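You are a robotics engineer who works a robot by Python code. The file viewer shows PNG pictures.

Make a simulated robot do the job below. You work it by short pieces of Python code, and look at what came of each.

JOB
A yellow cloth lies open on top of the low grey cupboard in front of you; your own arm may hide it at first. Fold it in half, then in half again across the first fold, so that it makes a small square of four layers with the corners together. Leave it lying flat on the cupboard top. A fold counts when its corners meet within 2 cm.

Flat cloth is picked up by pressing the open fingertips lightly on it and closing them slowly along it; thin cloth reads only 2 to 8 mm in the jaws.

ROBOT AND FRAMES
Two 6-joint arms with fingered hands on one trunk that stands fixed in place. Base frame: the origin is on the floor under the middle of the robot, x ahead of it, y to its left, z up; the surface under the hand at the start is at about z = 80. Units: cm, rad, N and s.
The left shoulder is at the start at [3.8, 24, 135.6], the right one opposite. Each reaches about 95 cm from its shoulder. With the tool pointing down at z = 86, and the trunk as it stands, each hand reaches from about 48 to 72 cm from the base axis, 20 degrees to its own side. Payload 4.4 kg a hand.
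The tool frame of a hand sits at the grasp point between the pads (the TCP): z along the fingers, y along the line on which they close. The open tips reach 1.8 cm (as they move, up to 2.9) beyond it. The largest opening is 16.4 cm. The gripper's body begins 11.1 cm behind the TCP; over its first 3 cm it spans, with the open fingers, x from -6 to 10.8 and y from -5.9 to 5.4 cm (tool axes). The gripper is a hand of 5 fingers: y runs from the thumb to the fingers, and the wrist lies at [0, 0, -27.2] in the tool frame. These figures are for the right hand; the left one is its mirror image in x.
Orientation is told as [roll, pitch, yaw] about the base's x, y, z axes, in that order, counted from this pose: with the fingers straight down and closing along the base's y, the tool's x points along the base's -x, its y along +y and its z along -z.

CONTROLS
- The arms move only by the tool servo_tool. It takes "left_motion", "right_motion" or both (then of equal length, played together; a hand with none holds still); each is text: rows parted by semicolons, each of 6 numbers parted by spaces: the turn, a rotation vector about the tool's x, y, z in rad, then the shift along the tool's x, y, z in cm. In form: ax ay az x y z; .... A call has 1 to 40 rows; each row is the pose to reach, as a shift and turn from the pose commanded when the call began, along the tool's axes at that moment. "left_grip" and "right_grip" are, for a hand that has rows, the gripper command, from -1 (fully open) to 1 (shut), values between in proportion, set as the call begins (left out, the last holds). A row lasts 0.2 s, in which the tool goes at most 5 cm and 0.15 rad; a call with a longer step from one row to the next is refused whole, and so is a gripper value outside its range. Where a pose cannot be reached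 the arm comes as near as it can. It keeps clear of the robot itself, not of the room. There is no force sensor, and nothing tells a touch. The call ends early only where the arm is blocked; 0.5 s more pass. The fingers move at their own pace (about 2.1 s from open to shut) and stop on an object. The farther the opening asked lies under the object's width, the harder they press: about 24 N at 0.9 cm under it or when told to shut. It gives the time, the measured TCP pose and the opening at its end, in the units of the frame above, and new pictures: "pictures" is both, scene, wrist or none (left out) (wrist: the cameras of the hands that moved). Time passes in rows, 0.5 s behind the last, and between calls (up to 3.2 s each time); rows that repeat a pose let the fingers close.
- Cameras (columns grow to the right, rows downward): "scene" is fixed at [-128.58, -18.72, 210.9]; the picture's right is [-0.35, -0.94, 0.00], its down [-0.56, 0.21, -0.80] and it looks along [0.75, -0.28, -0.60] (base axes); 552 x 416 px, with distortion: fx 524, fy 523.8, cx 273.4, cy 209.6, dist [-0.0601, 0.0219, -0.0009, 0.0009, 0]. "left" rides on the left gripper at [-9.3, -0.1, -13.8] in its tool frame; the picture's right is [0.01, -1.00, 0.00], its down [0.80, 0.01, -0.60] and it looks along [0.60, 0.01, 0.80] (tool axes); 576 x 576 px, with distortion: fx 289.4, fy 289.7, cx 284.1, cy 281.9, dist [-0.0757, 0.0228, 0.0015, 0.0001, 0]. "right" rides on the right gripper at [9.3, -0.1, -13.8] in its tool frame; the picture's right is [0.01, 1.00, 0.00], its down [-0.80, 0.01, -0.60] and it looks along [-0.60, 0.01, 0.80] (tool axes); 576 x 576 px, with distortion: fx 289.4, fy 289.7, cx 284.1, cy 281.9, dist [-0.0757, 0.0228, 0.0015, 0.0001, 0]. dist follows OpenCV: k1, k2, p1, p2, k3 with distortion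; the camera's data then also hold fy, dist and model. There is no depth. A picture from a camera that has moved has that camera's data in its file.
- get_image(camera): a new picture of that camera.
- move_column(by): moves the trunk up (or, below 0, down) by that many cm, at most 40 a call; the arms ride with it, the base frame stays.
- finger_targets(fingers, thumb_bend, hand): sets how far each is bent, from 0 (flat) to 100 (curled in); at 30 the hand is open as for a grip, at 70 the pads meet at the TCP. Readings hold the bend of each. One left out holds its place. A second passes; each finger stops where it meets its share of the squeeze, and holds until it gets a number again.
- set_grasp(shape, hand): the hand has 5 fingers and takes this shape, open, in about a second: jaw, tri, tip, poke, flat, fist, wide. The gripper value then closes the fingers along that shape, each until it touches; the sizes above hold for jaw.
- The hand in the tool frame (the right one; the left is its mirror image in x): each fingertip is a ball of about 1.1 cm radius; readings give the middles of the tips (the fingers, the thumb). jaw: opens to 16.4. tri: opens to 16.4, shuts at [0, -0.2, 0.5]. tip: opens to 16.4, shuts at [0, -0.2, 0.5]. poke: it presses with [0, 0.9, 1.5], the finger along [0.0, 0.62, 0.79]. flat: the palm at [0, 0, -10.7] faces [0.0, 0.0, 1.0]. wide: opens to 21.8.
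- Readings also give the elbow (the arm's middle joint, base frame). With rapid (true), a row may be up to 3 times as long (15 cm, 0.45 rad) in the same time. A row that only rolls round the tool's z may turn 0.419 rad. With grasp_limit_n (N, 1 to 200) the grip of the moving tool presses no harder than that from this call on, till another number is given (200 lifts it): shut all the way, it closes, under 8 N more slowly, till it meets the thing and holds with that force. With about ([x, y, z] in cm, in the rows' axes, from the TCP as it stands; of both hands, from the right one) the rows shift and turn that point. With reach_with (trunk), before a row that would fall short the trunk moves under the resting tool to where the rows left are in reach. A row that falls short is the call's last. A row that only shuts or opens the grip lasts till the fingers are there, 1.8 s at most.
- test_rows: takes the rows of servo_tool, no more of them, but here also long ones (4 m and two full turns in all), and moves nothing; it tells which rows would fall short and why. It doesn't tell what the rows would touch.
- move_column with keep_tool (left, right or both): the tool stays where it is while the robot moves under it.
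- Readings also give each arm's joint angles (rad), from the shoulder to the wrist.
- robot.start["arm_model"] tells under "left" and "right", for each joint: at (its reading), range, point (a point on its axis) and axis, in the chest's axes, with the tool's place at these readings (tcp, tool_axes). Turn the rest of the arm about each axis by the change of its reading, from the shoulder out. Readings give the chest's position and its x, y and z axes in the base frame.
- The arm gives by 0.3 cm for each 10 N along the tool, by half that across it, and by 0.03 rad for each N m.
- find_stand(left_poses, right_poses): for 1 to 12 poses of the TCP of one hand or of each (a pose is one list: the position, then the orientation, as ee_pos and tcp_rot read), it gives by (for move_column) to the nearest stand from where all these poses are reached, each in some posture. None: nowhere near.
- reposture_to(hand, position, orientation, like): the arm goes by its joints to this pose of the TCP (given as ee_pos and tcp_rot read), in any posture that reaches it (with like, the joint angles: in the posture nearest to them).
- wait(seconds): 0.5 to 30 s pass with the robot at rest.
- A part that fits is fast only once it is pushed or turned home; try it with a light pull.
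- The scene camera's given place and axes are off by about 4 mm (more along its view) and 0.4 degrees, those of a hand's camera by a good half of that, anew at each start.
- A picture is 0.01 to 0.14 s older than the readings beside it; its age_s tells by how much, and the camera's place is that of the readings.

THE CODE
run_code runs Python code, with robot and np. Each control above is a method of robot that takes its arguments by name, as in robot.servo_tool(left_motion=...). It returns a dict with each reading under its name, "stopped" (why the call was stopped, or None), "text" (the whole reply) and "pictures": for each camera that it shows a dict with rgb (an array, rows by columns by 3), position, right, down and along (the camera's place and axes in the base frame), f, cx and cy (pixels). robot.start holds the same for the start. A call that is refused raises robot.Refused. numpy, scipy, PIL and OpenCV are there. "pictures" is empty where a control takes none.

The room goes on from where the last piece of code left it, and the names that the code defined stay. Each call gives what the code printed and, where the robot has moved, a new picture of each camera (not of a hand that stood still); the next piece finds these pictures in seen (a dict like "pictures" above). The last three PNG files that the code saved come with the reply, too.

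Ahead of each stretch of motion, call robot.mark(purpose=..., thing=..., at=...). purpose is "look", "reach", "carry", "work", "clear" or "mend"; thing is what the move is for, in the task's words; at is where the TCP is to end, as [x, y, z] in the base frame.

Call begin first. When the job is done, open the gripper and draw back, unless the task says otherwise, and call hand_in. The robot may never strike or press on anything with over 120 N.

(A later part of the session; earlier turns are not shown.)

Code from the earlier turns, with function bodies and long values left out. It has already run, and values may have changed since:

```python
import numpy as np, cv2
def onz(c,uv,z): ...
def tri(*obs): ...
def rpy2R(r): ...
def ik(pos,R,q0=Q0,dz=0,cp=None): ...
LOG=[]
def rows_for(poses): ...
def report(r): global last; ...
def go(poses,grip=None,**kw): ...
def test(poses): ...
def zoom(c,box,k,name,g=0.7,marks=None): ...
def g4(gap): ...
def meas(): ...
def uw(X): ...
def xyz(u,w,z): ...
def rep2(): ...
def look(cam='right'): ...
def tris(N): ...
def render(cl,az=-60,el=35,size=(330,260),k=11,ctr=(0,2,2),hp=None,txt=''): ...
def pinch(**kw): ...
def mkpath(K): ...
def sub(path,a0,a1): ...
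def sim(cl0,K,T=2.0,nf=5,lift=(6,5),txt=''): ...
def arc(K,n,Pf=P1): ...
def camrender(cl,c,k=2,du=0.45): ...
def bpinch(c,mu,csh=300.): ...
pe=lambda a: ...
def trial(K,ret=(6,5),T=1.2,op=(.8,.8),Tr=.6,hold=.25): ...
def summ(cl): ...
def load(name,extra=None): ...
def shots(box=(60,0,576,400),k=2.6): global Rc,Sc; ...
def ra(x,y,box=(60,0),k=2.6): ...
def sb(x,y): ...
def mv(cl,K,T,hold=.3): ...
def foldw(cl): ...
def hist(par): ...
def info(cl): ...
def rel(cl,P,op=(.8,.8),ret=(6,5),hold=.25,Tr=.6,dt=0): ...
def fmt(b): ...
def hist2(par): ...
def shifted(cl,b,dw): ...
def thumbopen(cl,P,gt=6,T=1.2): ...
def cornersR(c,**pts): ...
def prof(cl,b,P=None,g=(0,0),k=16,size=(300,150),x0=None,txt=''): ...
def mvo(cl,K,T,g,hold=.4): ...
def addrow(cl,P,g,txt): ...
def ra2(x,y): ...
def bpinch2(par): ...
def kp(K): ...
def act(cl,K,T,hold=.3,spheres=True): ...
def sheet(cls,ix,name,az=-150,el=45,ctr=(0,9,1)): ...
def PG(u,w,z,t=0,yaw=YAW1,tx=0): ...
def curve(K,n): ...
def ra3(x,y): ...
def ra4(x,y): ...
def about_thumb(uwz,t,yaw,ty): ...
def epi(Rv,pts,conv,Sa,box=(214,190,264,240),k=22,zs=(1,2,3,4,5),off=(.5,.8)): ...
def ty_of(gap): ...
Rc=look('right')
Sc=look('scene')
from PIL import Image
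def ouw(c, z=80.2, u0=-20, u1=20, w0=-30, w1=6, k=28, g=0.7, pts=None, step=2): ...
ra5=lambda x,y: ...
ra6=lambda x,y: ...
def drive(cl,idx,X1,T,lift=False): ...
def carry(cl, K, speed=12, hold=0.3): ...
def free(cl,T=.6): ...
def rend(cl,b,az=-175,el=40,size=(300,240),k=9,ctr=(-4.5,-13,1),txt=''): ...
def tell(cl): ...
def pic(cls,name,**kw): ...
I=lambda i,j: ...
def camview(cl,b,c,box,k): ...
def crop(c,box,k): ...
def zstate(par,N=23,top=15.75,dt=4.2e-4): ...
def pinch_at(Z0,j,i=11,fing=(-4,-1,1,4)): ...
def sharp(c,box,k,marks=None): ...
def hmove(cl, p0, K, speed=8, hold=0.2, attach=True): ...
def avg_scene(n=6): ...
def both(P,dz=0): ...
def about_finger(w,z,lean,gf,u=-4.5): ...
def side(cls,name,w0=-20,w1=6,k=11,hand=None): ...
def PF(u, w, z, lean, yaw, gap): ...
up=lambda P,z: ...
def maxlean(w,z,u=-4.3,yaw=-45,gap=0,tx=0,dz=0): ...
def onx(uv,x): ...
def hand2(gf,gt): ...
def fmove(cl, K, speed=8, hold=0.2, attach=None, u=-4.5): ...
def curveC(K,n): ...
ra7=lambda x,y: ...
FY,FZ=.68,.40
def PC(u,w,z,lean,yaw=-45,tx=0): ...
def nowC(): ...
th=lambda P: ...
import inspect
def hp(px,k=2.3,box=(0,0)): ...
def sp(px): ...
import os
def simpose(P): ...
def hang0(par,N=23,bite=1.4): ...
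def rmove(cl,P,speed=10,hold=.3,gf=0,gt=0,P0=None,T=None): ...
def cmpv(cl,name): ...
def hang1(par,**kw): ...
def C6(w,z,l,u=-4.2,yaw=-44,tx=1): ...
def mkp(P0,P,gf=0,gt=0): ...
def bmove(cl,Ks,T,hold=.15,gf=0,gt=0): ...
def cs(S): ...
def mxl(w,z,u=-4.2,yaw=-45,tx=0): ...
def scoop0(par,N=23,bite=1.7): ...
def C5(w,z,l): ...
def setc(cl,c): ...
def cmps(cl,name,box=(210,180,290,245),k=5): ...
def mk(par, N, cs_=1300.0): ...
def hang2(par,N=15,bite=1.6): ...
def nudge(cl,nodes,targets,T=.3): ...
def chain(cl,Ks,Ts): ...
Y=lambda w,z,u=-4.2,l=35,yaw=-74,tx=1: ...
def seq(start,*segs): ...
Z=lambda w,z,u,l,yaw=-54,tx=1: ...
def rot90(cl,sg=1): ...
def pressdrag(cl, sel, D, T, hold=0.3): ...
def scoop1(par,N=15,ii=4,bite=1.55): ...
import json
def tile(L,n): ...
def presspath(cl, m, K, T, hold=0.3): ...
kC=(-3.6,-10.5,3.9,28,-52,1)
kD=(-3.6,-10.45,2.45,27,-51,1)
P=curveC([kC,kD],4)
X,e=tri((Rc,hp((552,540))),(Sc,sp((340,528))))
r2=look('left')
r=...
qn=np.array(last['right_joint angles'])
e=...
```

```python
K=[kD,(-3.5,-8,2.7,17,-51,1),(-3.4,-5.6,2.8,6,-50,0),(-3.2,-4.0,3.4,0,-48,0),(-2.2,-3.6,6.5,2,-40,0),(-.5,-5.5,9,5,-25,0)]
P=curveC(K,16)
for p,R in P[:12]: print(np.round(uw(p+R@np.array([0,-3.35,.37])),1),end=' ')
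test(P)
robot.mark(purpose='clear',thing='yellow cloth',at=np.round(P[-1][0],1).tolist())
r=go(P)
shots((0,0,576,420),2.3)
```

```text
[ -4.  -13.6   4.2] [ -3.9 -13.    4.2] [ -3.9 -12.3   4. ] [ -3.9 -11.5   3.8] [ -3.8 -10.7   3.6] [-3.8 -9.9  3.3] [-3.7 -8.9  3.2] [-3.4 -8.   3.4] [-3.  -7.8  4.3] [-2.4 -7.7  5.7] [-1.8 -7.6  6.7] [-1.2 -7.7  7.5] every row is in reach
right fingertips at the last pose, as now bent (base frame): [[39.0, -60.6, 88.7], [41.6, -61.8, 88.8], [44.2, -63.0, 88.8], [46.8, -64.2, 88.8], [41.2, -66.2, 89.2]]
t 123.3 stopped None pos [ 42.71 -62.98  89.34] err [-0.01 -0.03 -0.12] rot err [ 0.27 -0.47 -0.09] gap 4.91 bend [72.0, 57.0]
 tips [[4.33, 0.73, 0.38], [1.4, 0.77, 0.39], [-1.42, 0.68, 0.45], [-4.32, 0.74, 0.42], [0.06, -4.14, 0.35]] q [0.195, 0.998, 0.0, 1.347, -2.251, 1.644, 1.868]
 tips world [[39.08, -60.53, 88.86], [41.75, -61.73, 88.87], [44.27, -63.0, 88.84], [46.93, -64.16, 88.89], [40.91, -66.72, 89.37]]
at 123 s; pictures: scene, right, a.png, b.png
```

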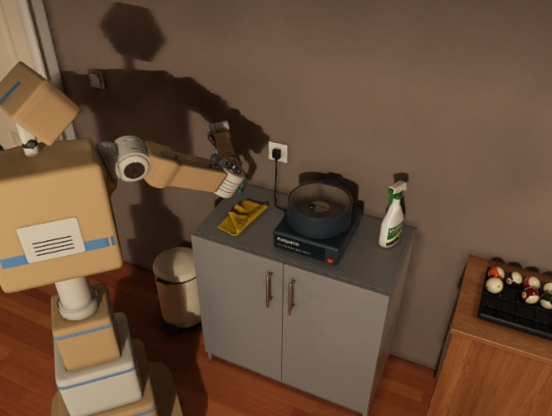

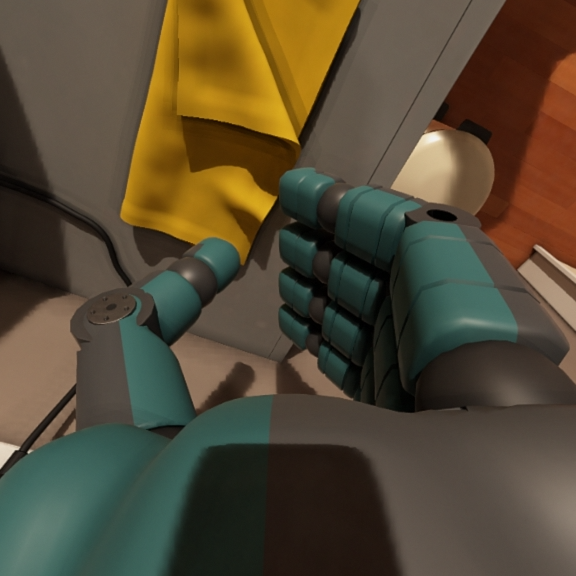

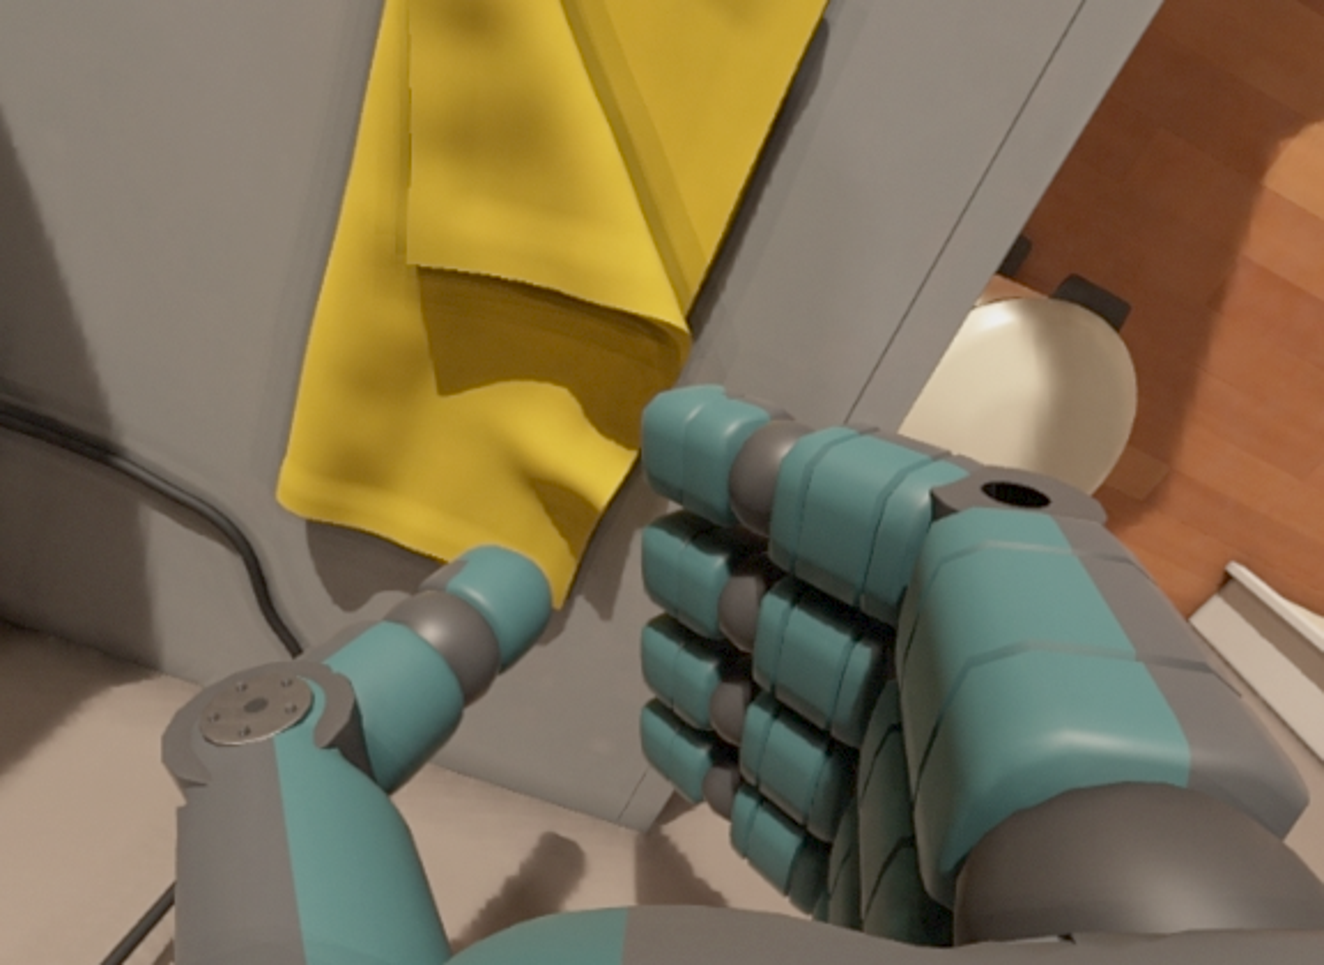

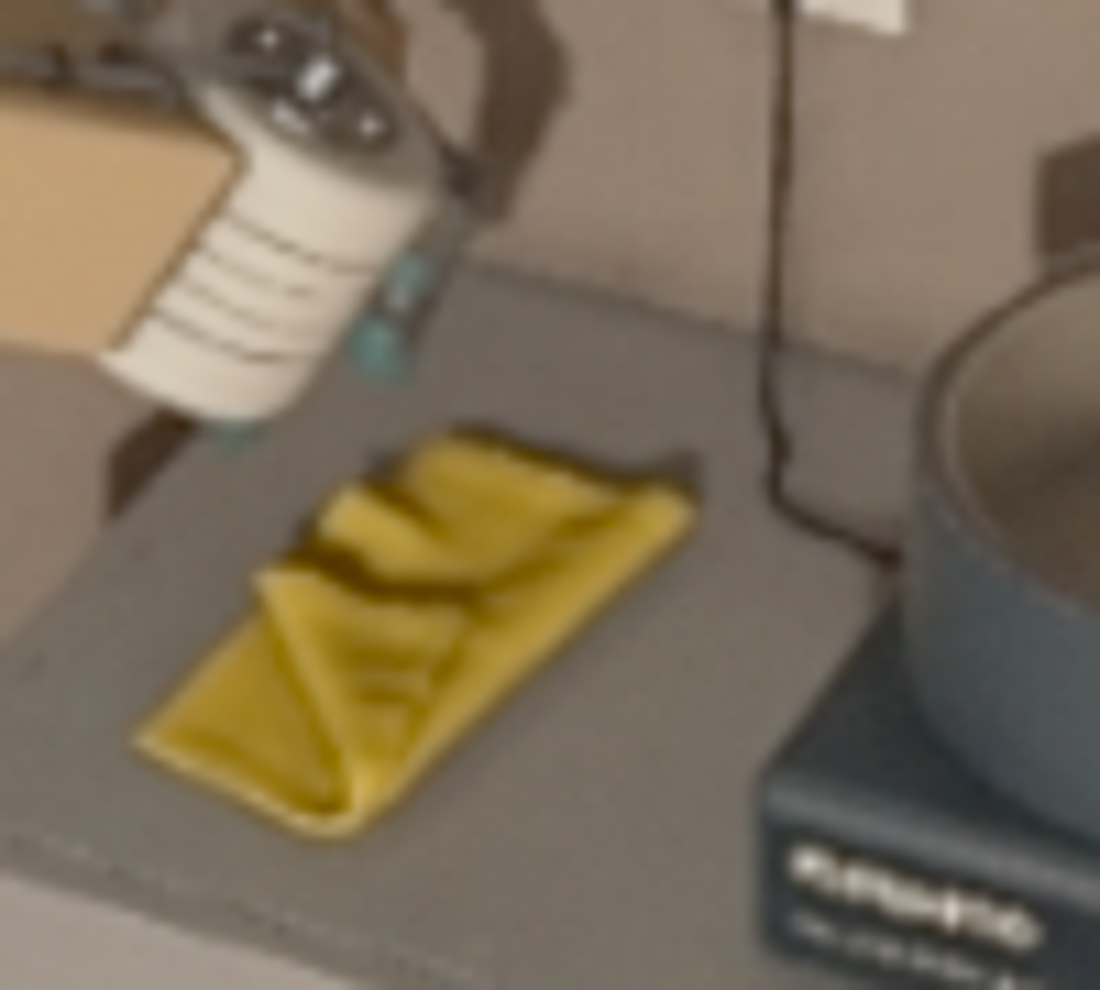

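```python
print('cam',np.round(uw(np.array(Rc['position'])),2))
for n,a,b in [('D',(408,264),(470,608)),('D',(408,264),(462,612)),('apex',(690,332),(257,575)),('C',(560,606),(440,438)),('foldfar',(278,497),(692,512)),('hump',(640,452),(345,488))]:
    X,e=tri((Rc,hp(a)),(Sc,sp(b)));print(n,np.round(uw(X),2),e)
mk_=[]
for a in [(408,264),(500,278),(600,305),(690,332)]:
    for z in (1,2,3): mk_.append((uw(onz(Rc,hp(a),80+z)),str(z)))
Image.fromarray(sharp(Sc,(215,190,275,240),19,mk_)).save('b.png')
Image.fromarray(ouw(Rc,80.7,-13,11,-24,-3,44)).save('a.png')
Image.fromarray(ouw(Sc,80.7,-19,11,-24,-3,30)).save('c.png')
```

```text
cam [-9.59 -8.41 23.02]
D [ -4.15 -16.06   2.57] [0.24, 0.24]
D [ -4.27 -15.95   2.54] [0.07, 0.07]
apex [-5.43 -7.88  2.52] [0.18, 0.18]
C [ 7.05 -8.83  0.58] [0.48, 0.48]
foldfar [  6.14 -20.26   1.19] [0.31, 0.31]
hump [-1.36 -8.61  3.68] [1.0, 1.0]
at 123 s; pictures: b.png, a.png, c.png
```

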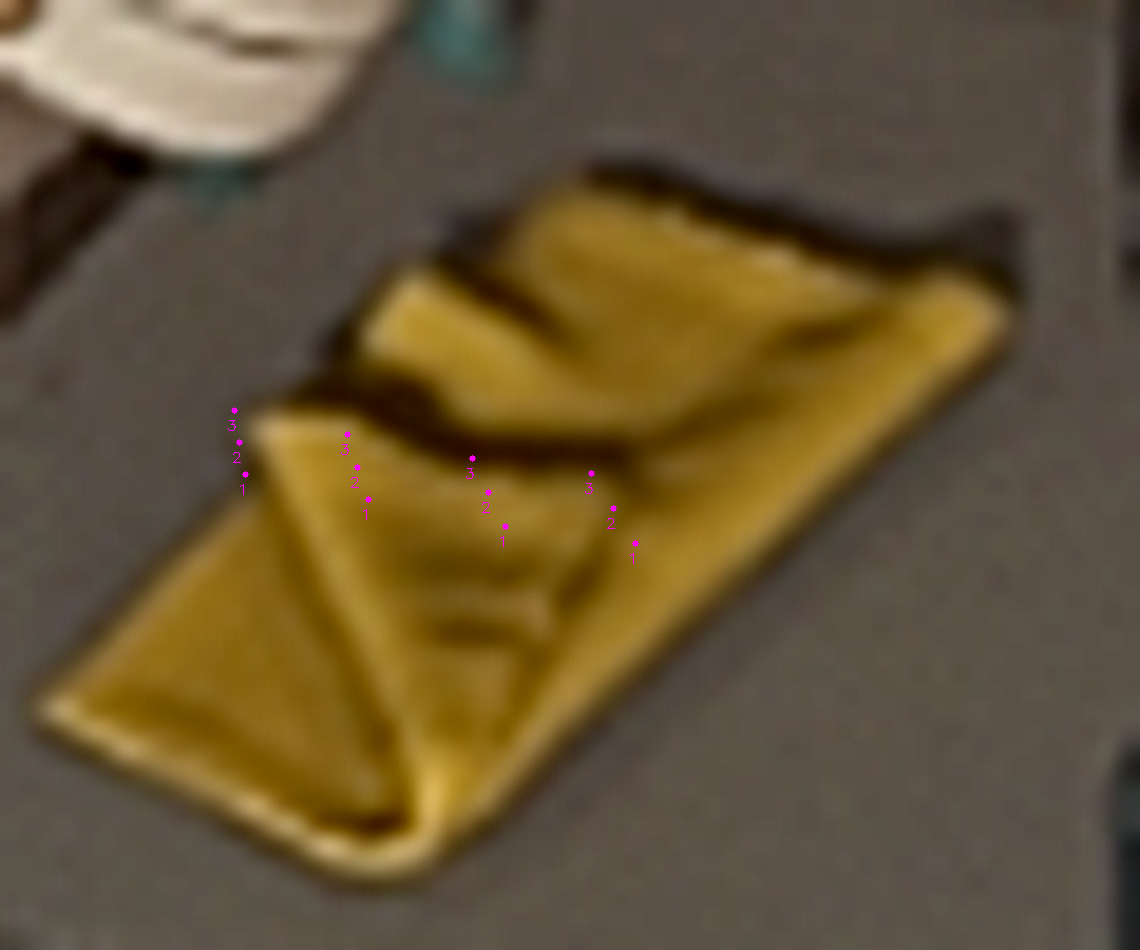

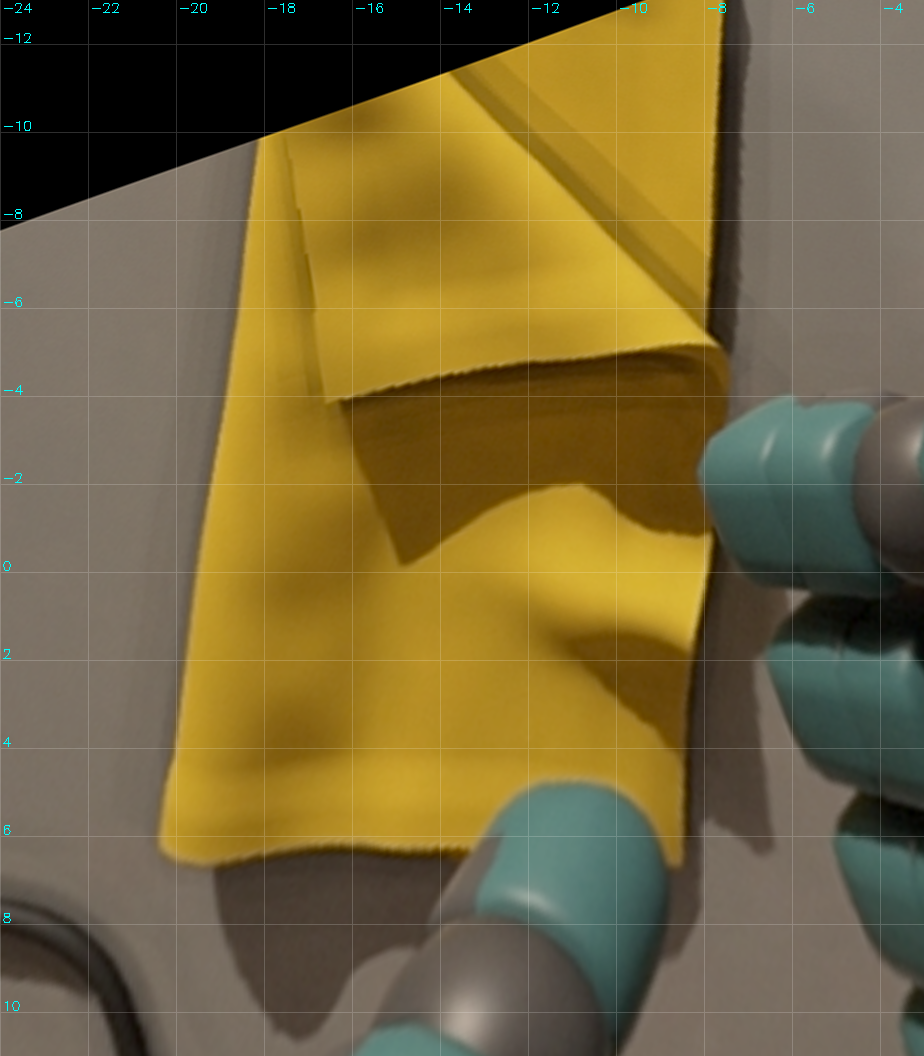

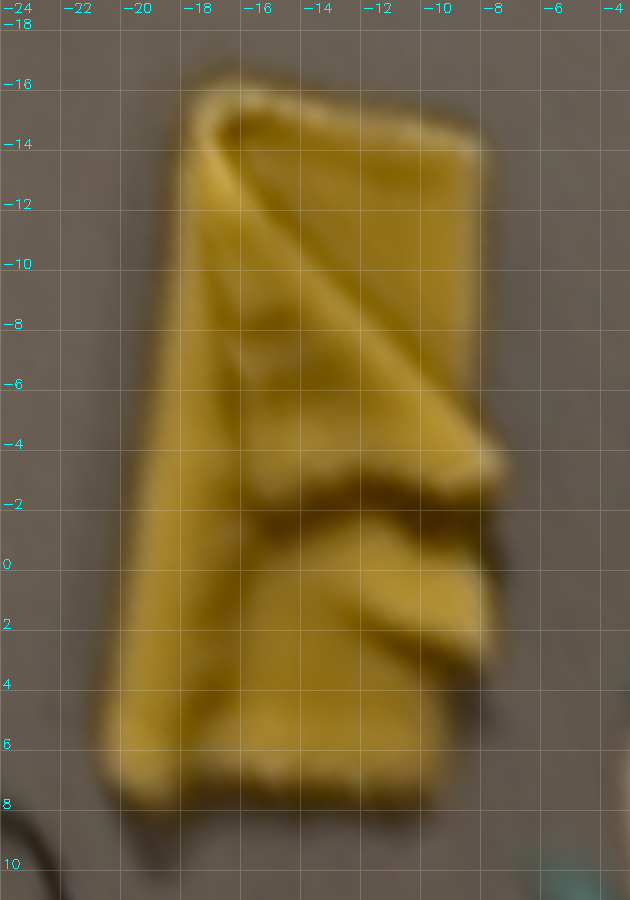

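```python
def loadp(f):
    d=json.load(open('pics/'+f[:-4]+'.json'));d['rgb']=np.array(Image.open('pics/'+f).convert('RGB'))
    for k in ('position','right','down','along'): d[k]=np.array(d[k])
    return d
fs=sorted(os.listdir('pics'));rs=[f for f in fs if f.endswith('right.png') and int(f[:3])>=272]
seenpos=[];RR=[]
for f in rs:
    d=loadp(f);p=np.round(uw(d['position']),1)
    if not seenpos or np.abs(p-seenpos[-1]).max()>.3: seenpos.append(p);RR.append(d);print(f,p)
Image.fromarray(np.hstack([ouw(d,80.4,-16,12,-23,-4,20,g=.5) for d in RR[1:5]])).save('a.png')
zoom(RR[4],(260,310,340,400),12,'b.png',.45)
zoom(Rc,(200,150,310,290),8,'c.png',.55)
```

```text
273_right.png [-13.4  -9.   25.8]
278_right.png [ -9.3 -10.6  21. ]
283_right.png [-11.3  -6.3  19.3]
288_right.png [-11.9  -3.6  16.7]
293_right.png [-12.2  -3.9  15.2]
299_right.png [-9.6 -8.4 23. ]
at 123 s; pictures: a.png, b.png, c.png
```

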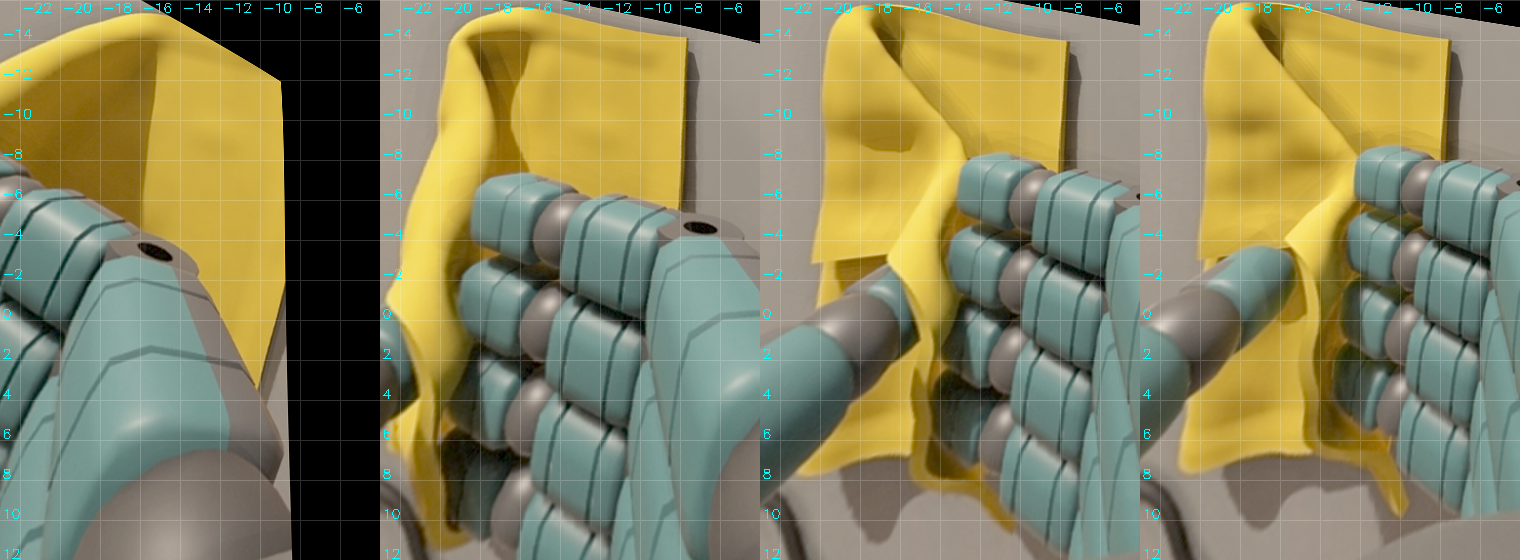

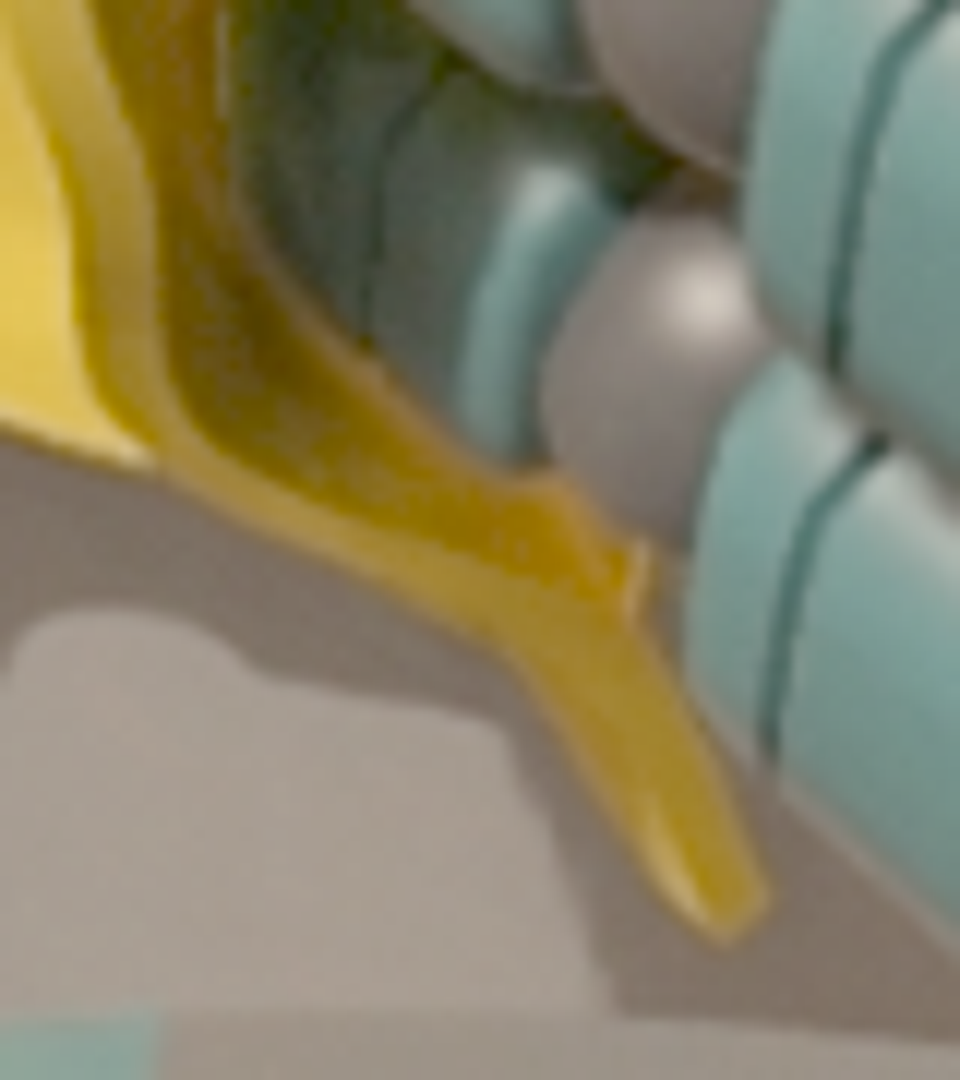

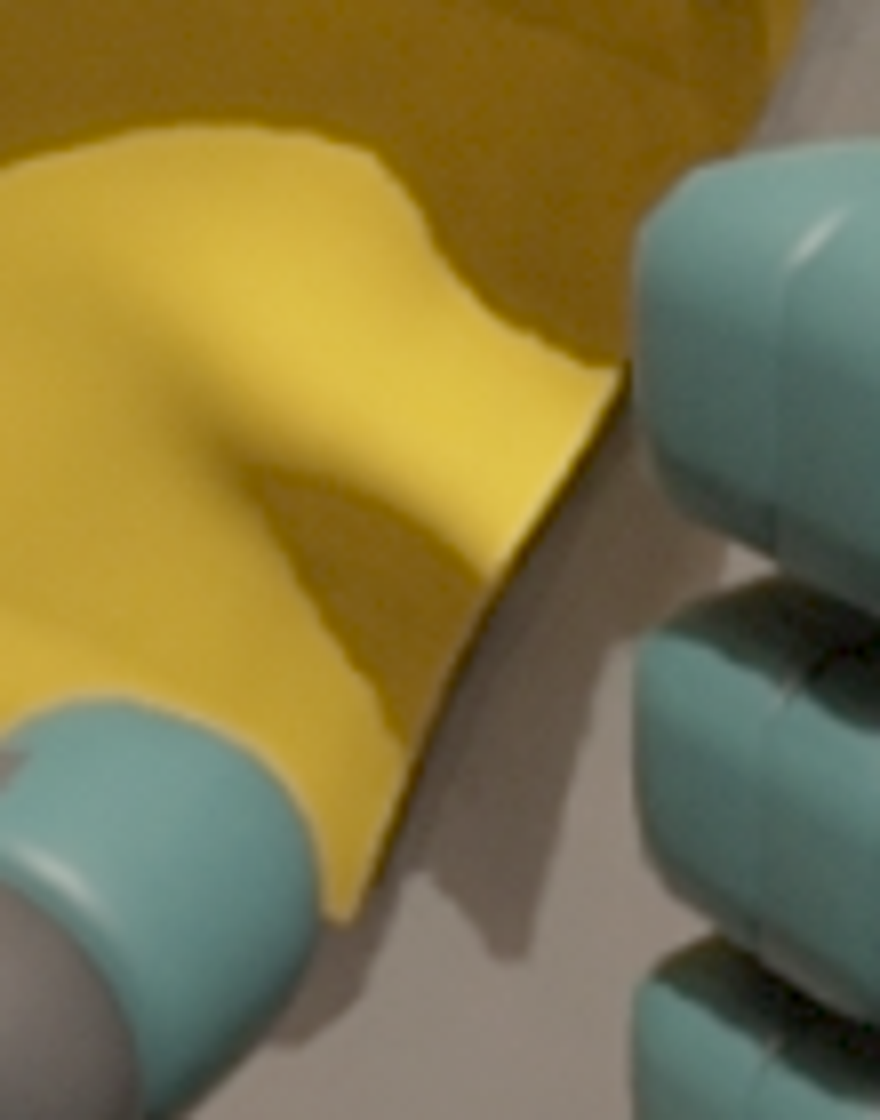

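```python
d=RR[4]
for px in [(645,545),(632,610)]:
    uv=(260+px[0]/12-.5,310+px[1]/12-.5);print('B edge',[np.round(uw(onz(d,uv,80+z))[:2],2).tolist() for z in (.3,.6)])
for px in [(345,922),(620,368),(490,580)]:
    uv=(200+px[0]/8-.5,150+px[1]/8-.5);print('C edge',[np.round(uw(onz(Rc,uv,80+z))[:2],2).tolist() for z in (.3,.6,1,2)])
for px in [(290,1050),(515,962),(418,875)]:
    uv=(200+px[0]/8-.5,150+px[1]/8-.5);print('shadow',np.round(uw(onz(Rc,uv,80))[:2],2))
d=RR[3]
print('A shadow',np.round(uw(onz(d,hp((878,140)),80))[:2],2), np.round(uw(onz(d,hp((858,97)),80.7))[:2],2))
zoom(RR[3],(270,300,340,390),12,'b.png',.45)
S0_=loadp('000_scene.png');Image.fromarray(ouw(S0_,80.4,-16,20,-36,0,24)).save('a.png')
```

```text
B edge [[5.94, -10.49], [5.58, -10.36]]
B edge [[6.65, -10.61], [6.27, -10.47]]
C edge [[6.96, -8.55], [6.74, -8.55], [6.45, -8.55], [5.72, -8.54]]
C edge [[-0.76, -7.83], [-0.88, -7.84], [-1.03, -7.85], [-1.42, -7.88]]
C edge [[2.01, -8.33], [1.85, -8.33], [1.65, -8.33], [1.14, -8.33]]
shadow [ 9.37 -8.67]
shadow [ 6.88 -6.45]
shadow [ 6.16 -7.93]
A shadow [-13.2   -7.24] [-13.89  -7.51]
at 123 s; pictures: b.png, a.png
```

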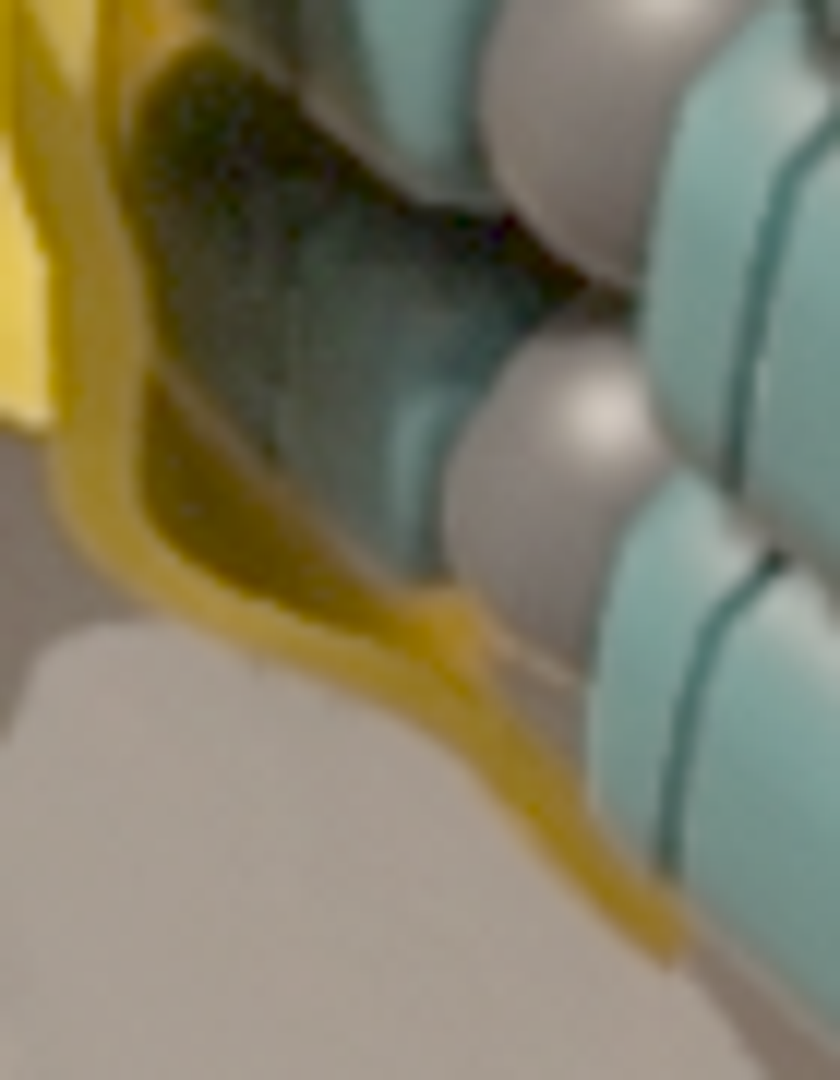

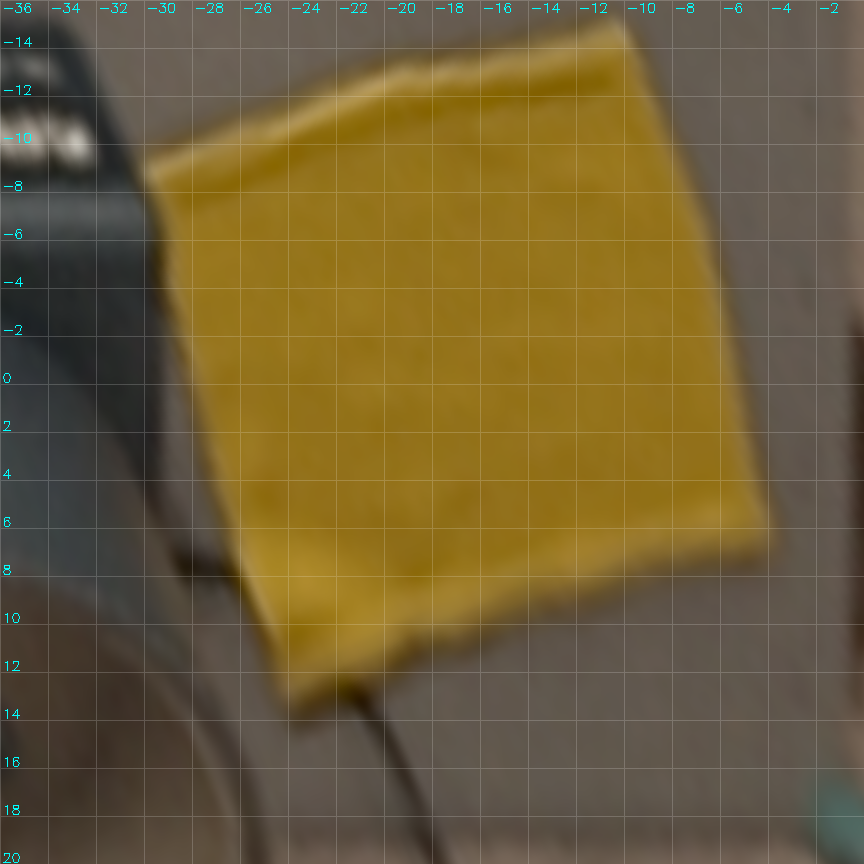

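```python
qn=np.array(last['right_joint angles'])
for u in (-4.2,-1,2.5):
    print(u,[(w,z,mxl(w,z,u=u,yaw=-44,tx=tx)) for w,z,tx in ((4,-2.5,0),(4,-2.5,5),(1.3,1.8,0),(-3,7,0),(-5,1.8,0),(0,2.2,0))])
for r in LOG[-16:-10]: print(r['clock'],r['right_bend'],r['right_joint angles'],r['chest position'])
```

```text
-4.2 [(4, -2.5, (15, 'q5')), (4, -2.5, (17, 'q5')), (1.3, 1.8, (19, 'q5')), (-3, 7, (25, 'q5')), (-5, 1.8, (24, 'q5')), (0, 2.2, (20, 'q5'))]
-1 [(4, -2.5, (15, 'q5')), (4, -2.5, (16, 'q5')), (1.3, 1.8, (18, 'q5')), (-3, 7, (24, 'q5')), (-5, 1.8, (23, 'q5')), (0, 2.2, (20, 'q5'))]
2.5 [(4, -2.5, (14, 'q5')), (4, -2.5, (2, 'e')), (1.3, 1.8, (17, 'q5')), (-3, 7, (22, 'q5')), (-5, 1.8, (21, 'q5')), (0, 2.2, (18, 'q5'))]
86.8 [64.0, 41.0] [0.41, 0.616, 0.0, 1.255, -2.779, 1.871, 2.248] [1.07, -0.32, 134.71]
88.1 [72.0, 34.0] [0.41, 0.616, 0.0, 1.255, -2.779, 1.871, 2.248] [1.07, -0.32, 134.71]
89.8 [72.0, 0.0] [0.421, 0.565, 0.0, 1.157, -2.848, 1.789, 2.206] [1.08, -0.32, 134.71]
92.3 [72.0, 0.0] [0.545, 0.557, 0.0, 0.808, -2.834, 1.669, 2.133] [1.1, -0.32, 134.71]
95.1 [72.0, 0.0] [0.379, 0.62, 0.0, 1.183, -2.824, 1.824, 2.19] [1.08, -0.33, 134.71]
97.1 [72.0, 31.0] [0.38, 0.62, 0.0, 1.178, -2.824, 1.82, 2.189] [1.06, -0.23, 134.88]
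at 123 s; pictures: none, as the robot has not moved
```

```python
robot.mark(purpose='mend',thing='yellow cloth',at=np.round(PC(.25,-5.37,1.8,15,-40)[0],1).tolist())
r=robot.finger_targets(thumb_bend=4,hand='right');report(r)
k1=(-.5,-5.5,9,5,-25,0);k2=(2.0,-15.8,1.82,15,-52,0);k3=(.25,-5.4,1.82,15,-40,0)
P=curveC([k1,(1.4,-12.5,7.2,11,-44,0),(2.0,-15.6,4.2,15,-52,0),k2],11)+curveC([k2,k3],11)
test(P)
r=go(P)
shots((0,0,576,420),2.3)
```

```text
t 124.6 stopped None pos [ 42.72 -62.94  89.31] err [ 0.    0.01 -0.15] rot err [ 0.27 -0.46  0.02] gap 7.46 bend [72.0, 41.0]
 tips [[4.33, 0.73, 0.38], [1.4, 0.77, 0.39], [-1.42, 0.68, 0.45], [-4.32, 0.74, 0.42], [0.05, -7.14, 0.35]] q [0.195, 0.998, 0.0, 1.347, -2.251, 1.644, 1.869]
 tips world [[39.09, -60.49, 88.83], [41.76, -61.69, 88.84], [44.28, -62.97, 88.81], [46.93, -64.13, 88.86], [39.66, -69.39, 89.62]]
every row is in reach
right fingertips at the last pose, as now bent (base frame): [[40.3, -60.2, 81.6], [42.5, -62.0, 81.6], [44.6, -63.8, 81.6], [46.9, -65.7, 81.6], [38.7, -68.8, 83.7]]
t 129.4 stopped None pos [ 43.18 -63.49  82.32] err [-0.06 -0.24 -0.06] rot err [ 0.13 -0.56 -0.09] gap 11.56 bend [72.0, 2.0]
 tips [[4.28, 0.51, 0.3], [1.36, 0.43, 0.31], [-1.41, 0.55, 0.31], [-4.34, 0.53, 0.3], [-0.04, -11.67, -1.06]] q [0.323, 0.782, 0.0, 1.112, -2.632, 1.648, 2.039]
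 tips world [[40.16, -60.44, 81.86], [42.35, -62.37, 81.9], [44.55, -64.05, 81.89], [46.8, -65.94, 81.93], [36.15, -71.94, 86.39]]
at 129 s; pictures: scene, right, a.png, b.png
```

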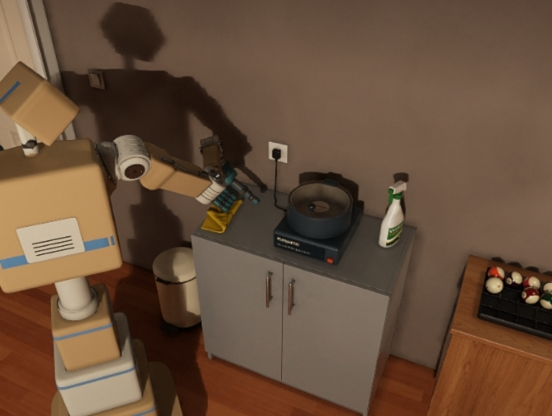

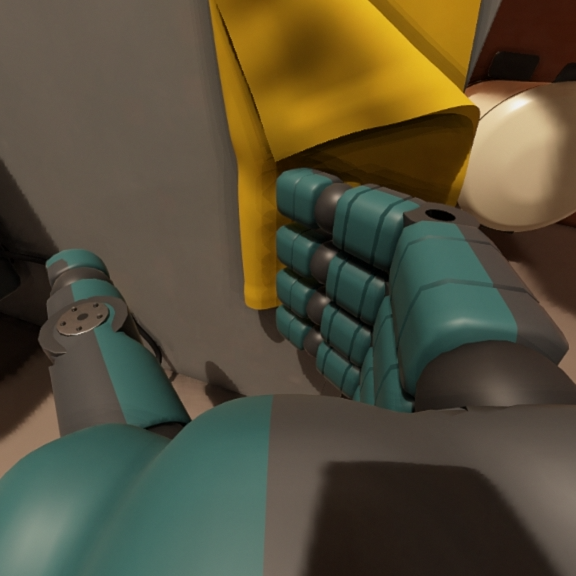

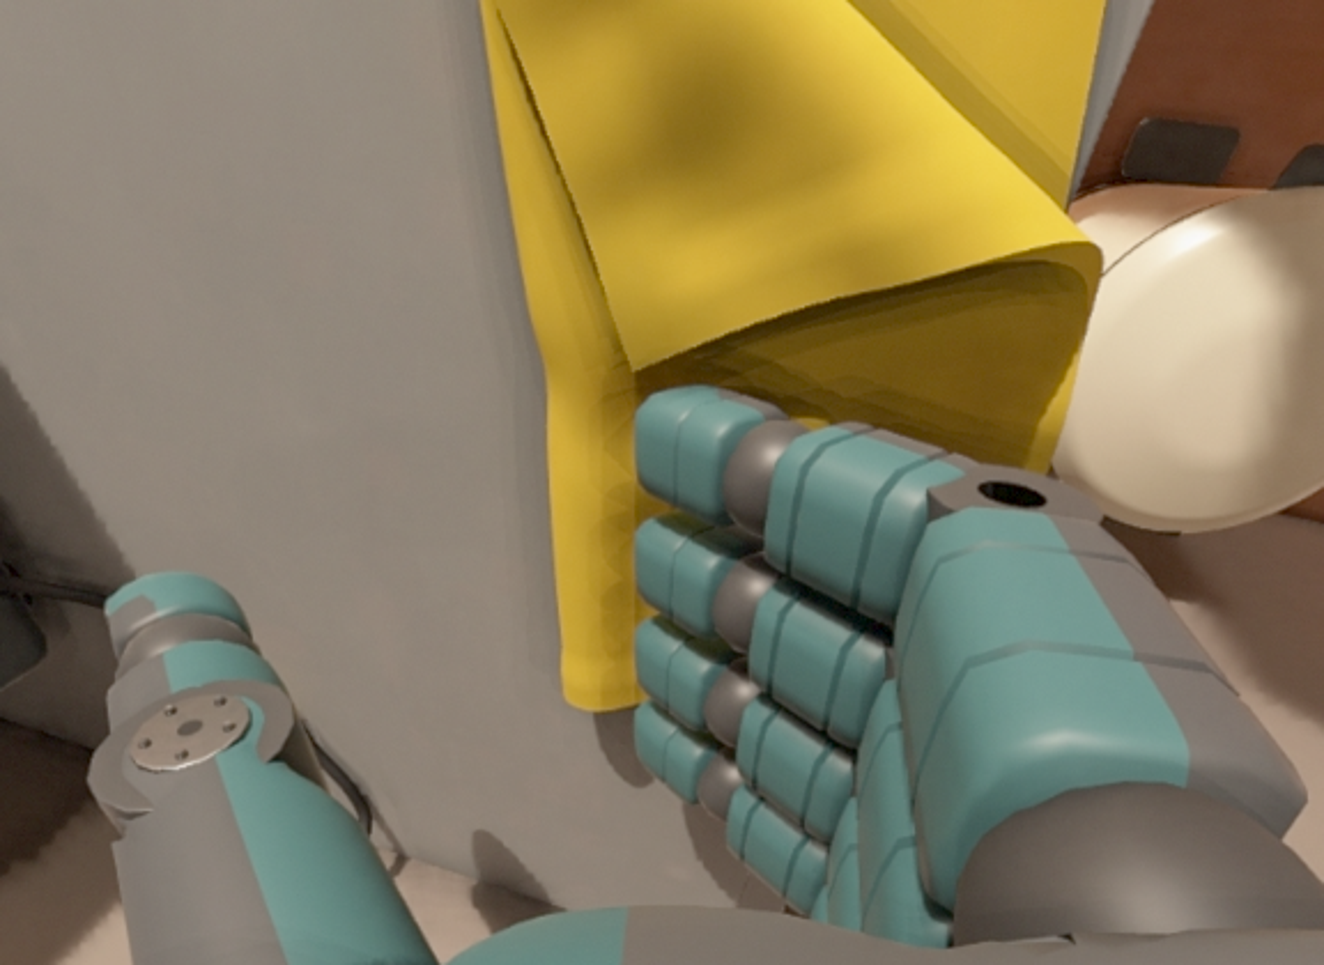

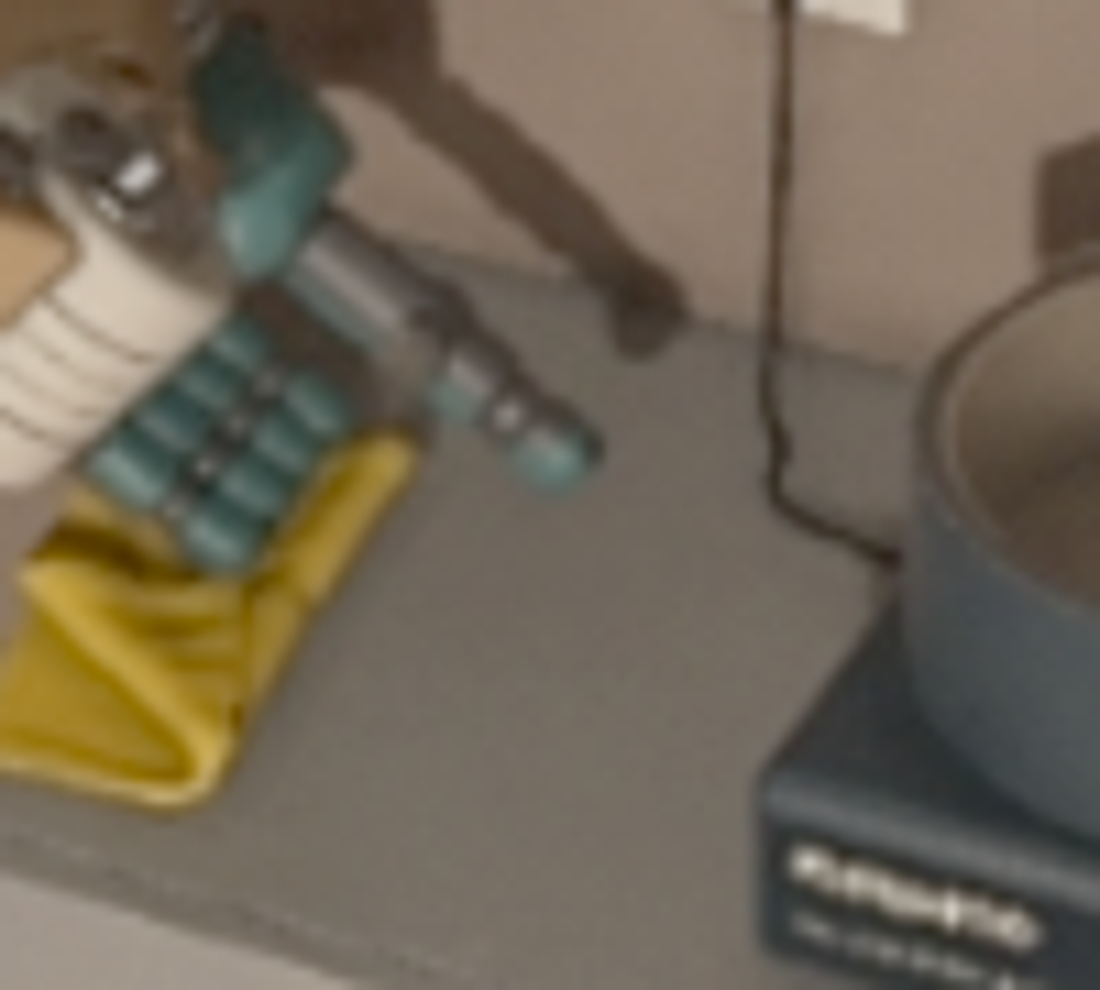

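```python
Image.fromarray(ouw(Rc,80.5,-14,9,-13,6,44)).save('a.png')
Image.fromarray(sharp(Sc,(190,185,255,240),17)).save('b.png')
p,R=meas();print([np.round(uw(t),2) for t in np.array(last['right_fingertips'])@R.T+p])
for px in [(1103,5),(1068,205),(1103,265),(1050,470),(563,700),(547,370),(634,371)]:
    print(px,[np.round(uw(onz(Rc,hp(px),80+z))[:2],2).tolist() for z in (.3,.7,1.5,2.5)])
```

```text
[array([-3.87, -6.14,  1.86]), array([-0.95, -5.95,  1.9 ]), array([ 1.79, -5.58,  1.89]), array([ 4.71, -5.33,  1.93]), array([  1.43, -17.1 ,   6.39])]
(1103, 5) [[-11.85, -0.78], [-11.79, -0.86], [-11.66, -1.01], [-11.5, -1.2]]
(1068, 205) [[-9.26, -0.15], [-9.27, -0.24], [-9.27, -0.43], [-9.28, -0.66]]
(1103, 265) [[-8.45, 0.83], [-8.48, 0.72], [-8.53, 0.48], [-8.59, 0.18]]
(1050, 470) [[-4.56, 1.54], [-4.68, 1.4], [-4.94, 1.13], [-5.26, 0.78]]
(563, 700) [[5.96, -9.46], [5.56, -9.31], [4.75, -9.01], [3.74, -8.63]]
(547, 370) [[-4.6, -10.02], [-4.73, -9.85], [-4.98, -9.52], [-5.3, -9.11]]
(634, 371) [[-4.92, -7.88], [-5.04, -7.77], [-5.28, -7.55], [-5.57, -7.27]]
at 129 s; pictures: a.png, b.png
```

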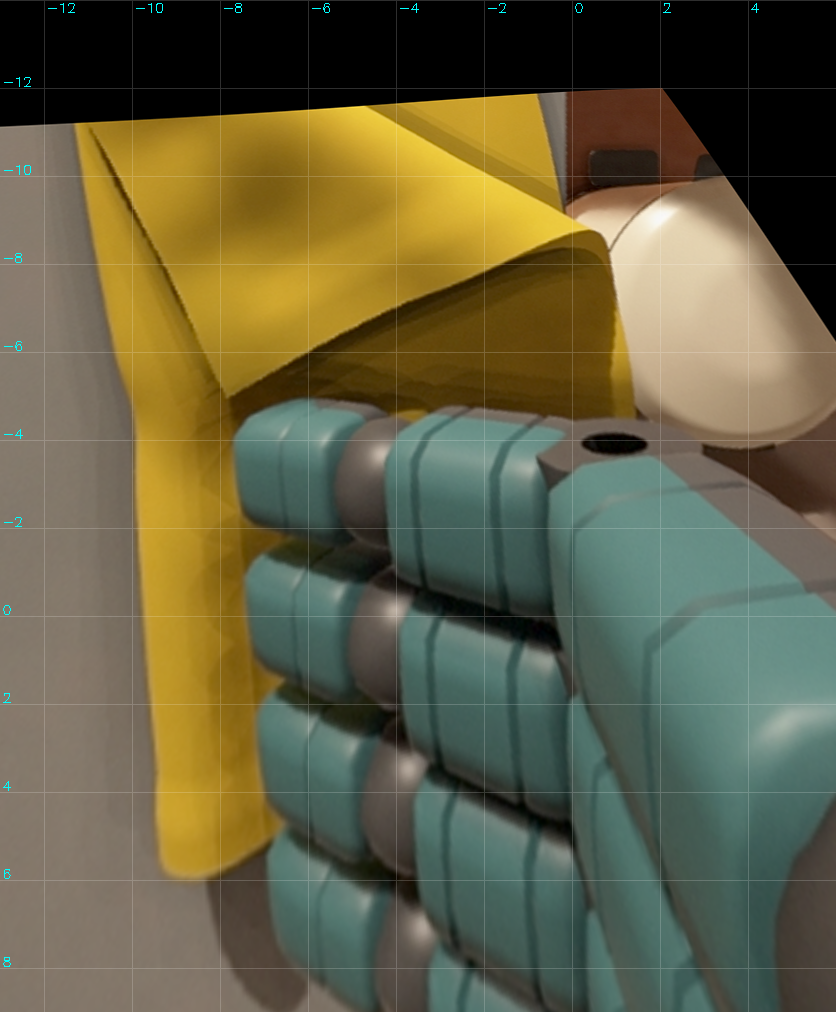

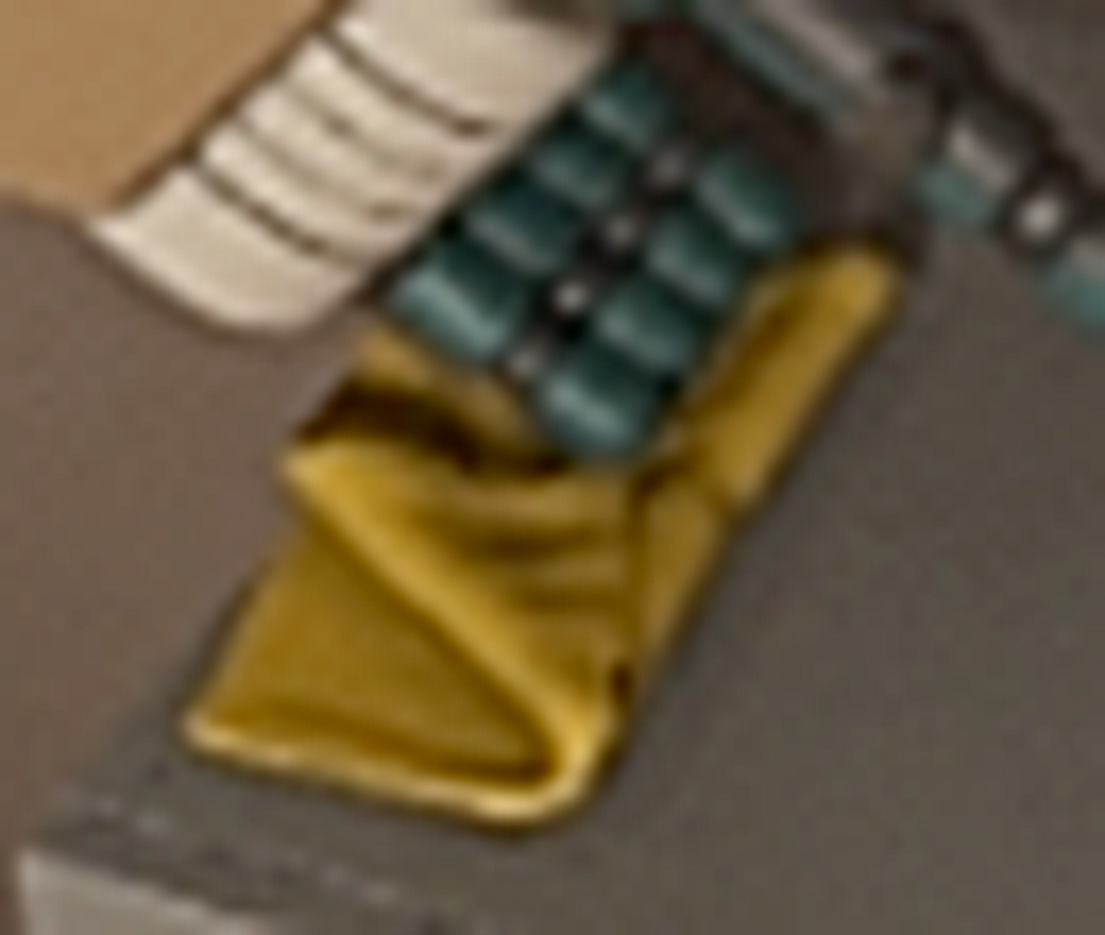

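```python
k4=(.3,5.6,2.2,15,-44,0)
P=curveC([k3,(.25,-5.0,3.8,15,-41,0),(.3,-1.5,5.2,15,-42,0),(.3,3.5,4.6,15,-44,0),k4],11)
test(P)
robot.mark(purpose='reach',thing='yellow cloth',at=np.round(P[-1][0],1).tolist())
r=go(P)
shots((0,0,400,420),2.6)
Image.fromarray(ouw(Rc,80.5,-12,9,-12,6,46)).save('b.png')
```

```text
every row is in reach
right fingertips at the last pose, as now bent (base frame): [[48.1, -52.3, 82.1], [50.2, -54.3, 82.1], [52.3, -56.3, 82.1], [54.3, -58.3, 82.1], [43.3, -63.5, 86.5]]
t 132.0 stopped None pos [ 51.04 -55.56  82.47] err [ 0.02 -0.08 -0.29] rot err [-0.05 -0.42 -0.  ] gap 11.61 bend [72.0, 0.0]
 tips [[4.37, 0.58, 0.32], [1.39, 0.63, 0.22], [-1.42, 0.61, 0.35], [-4.38, 0.61, 0.29], [-0.04, -11.67, -1.06]] q [0.545, 0.611, 0.0, 0.944, -2.805, 1.693, 2.136]
 tips world [[48.22, -52.19, 81.98], [50.42, -54.2, 82.09], [52.41, -56.19, 81.98], [54.56, -58.23, 82.06], [43.42, -63.5, 86.51]]
at 132 s; pictures: scene, right, a.png, b.png
```

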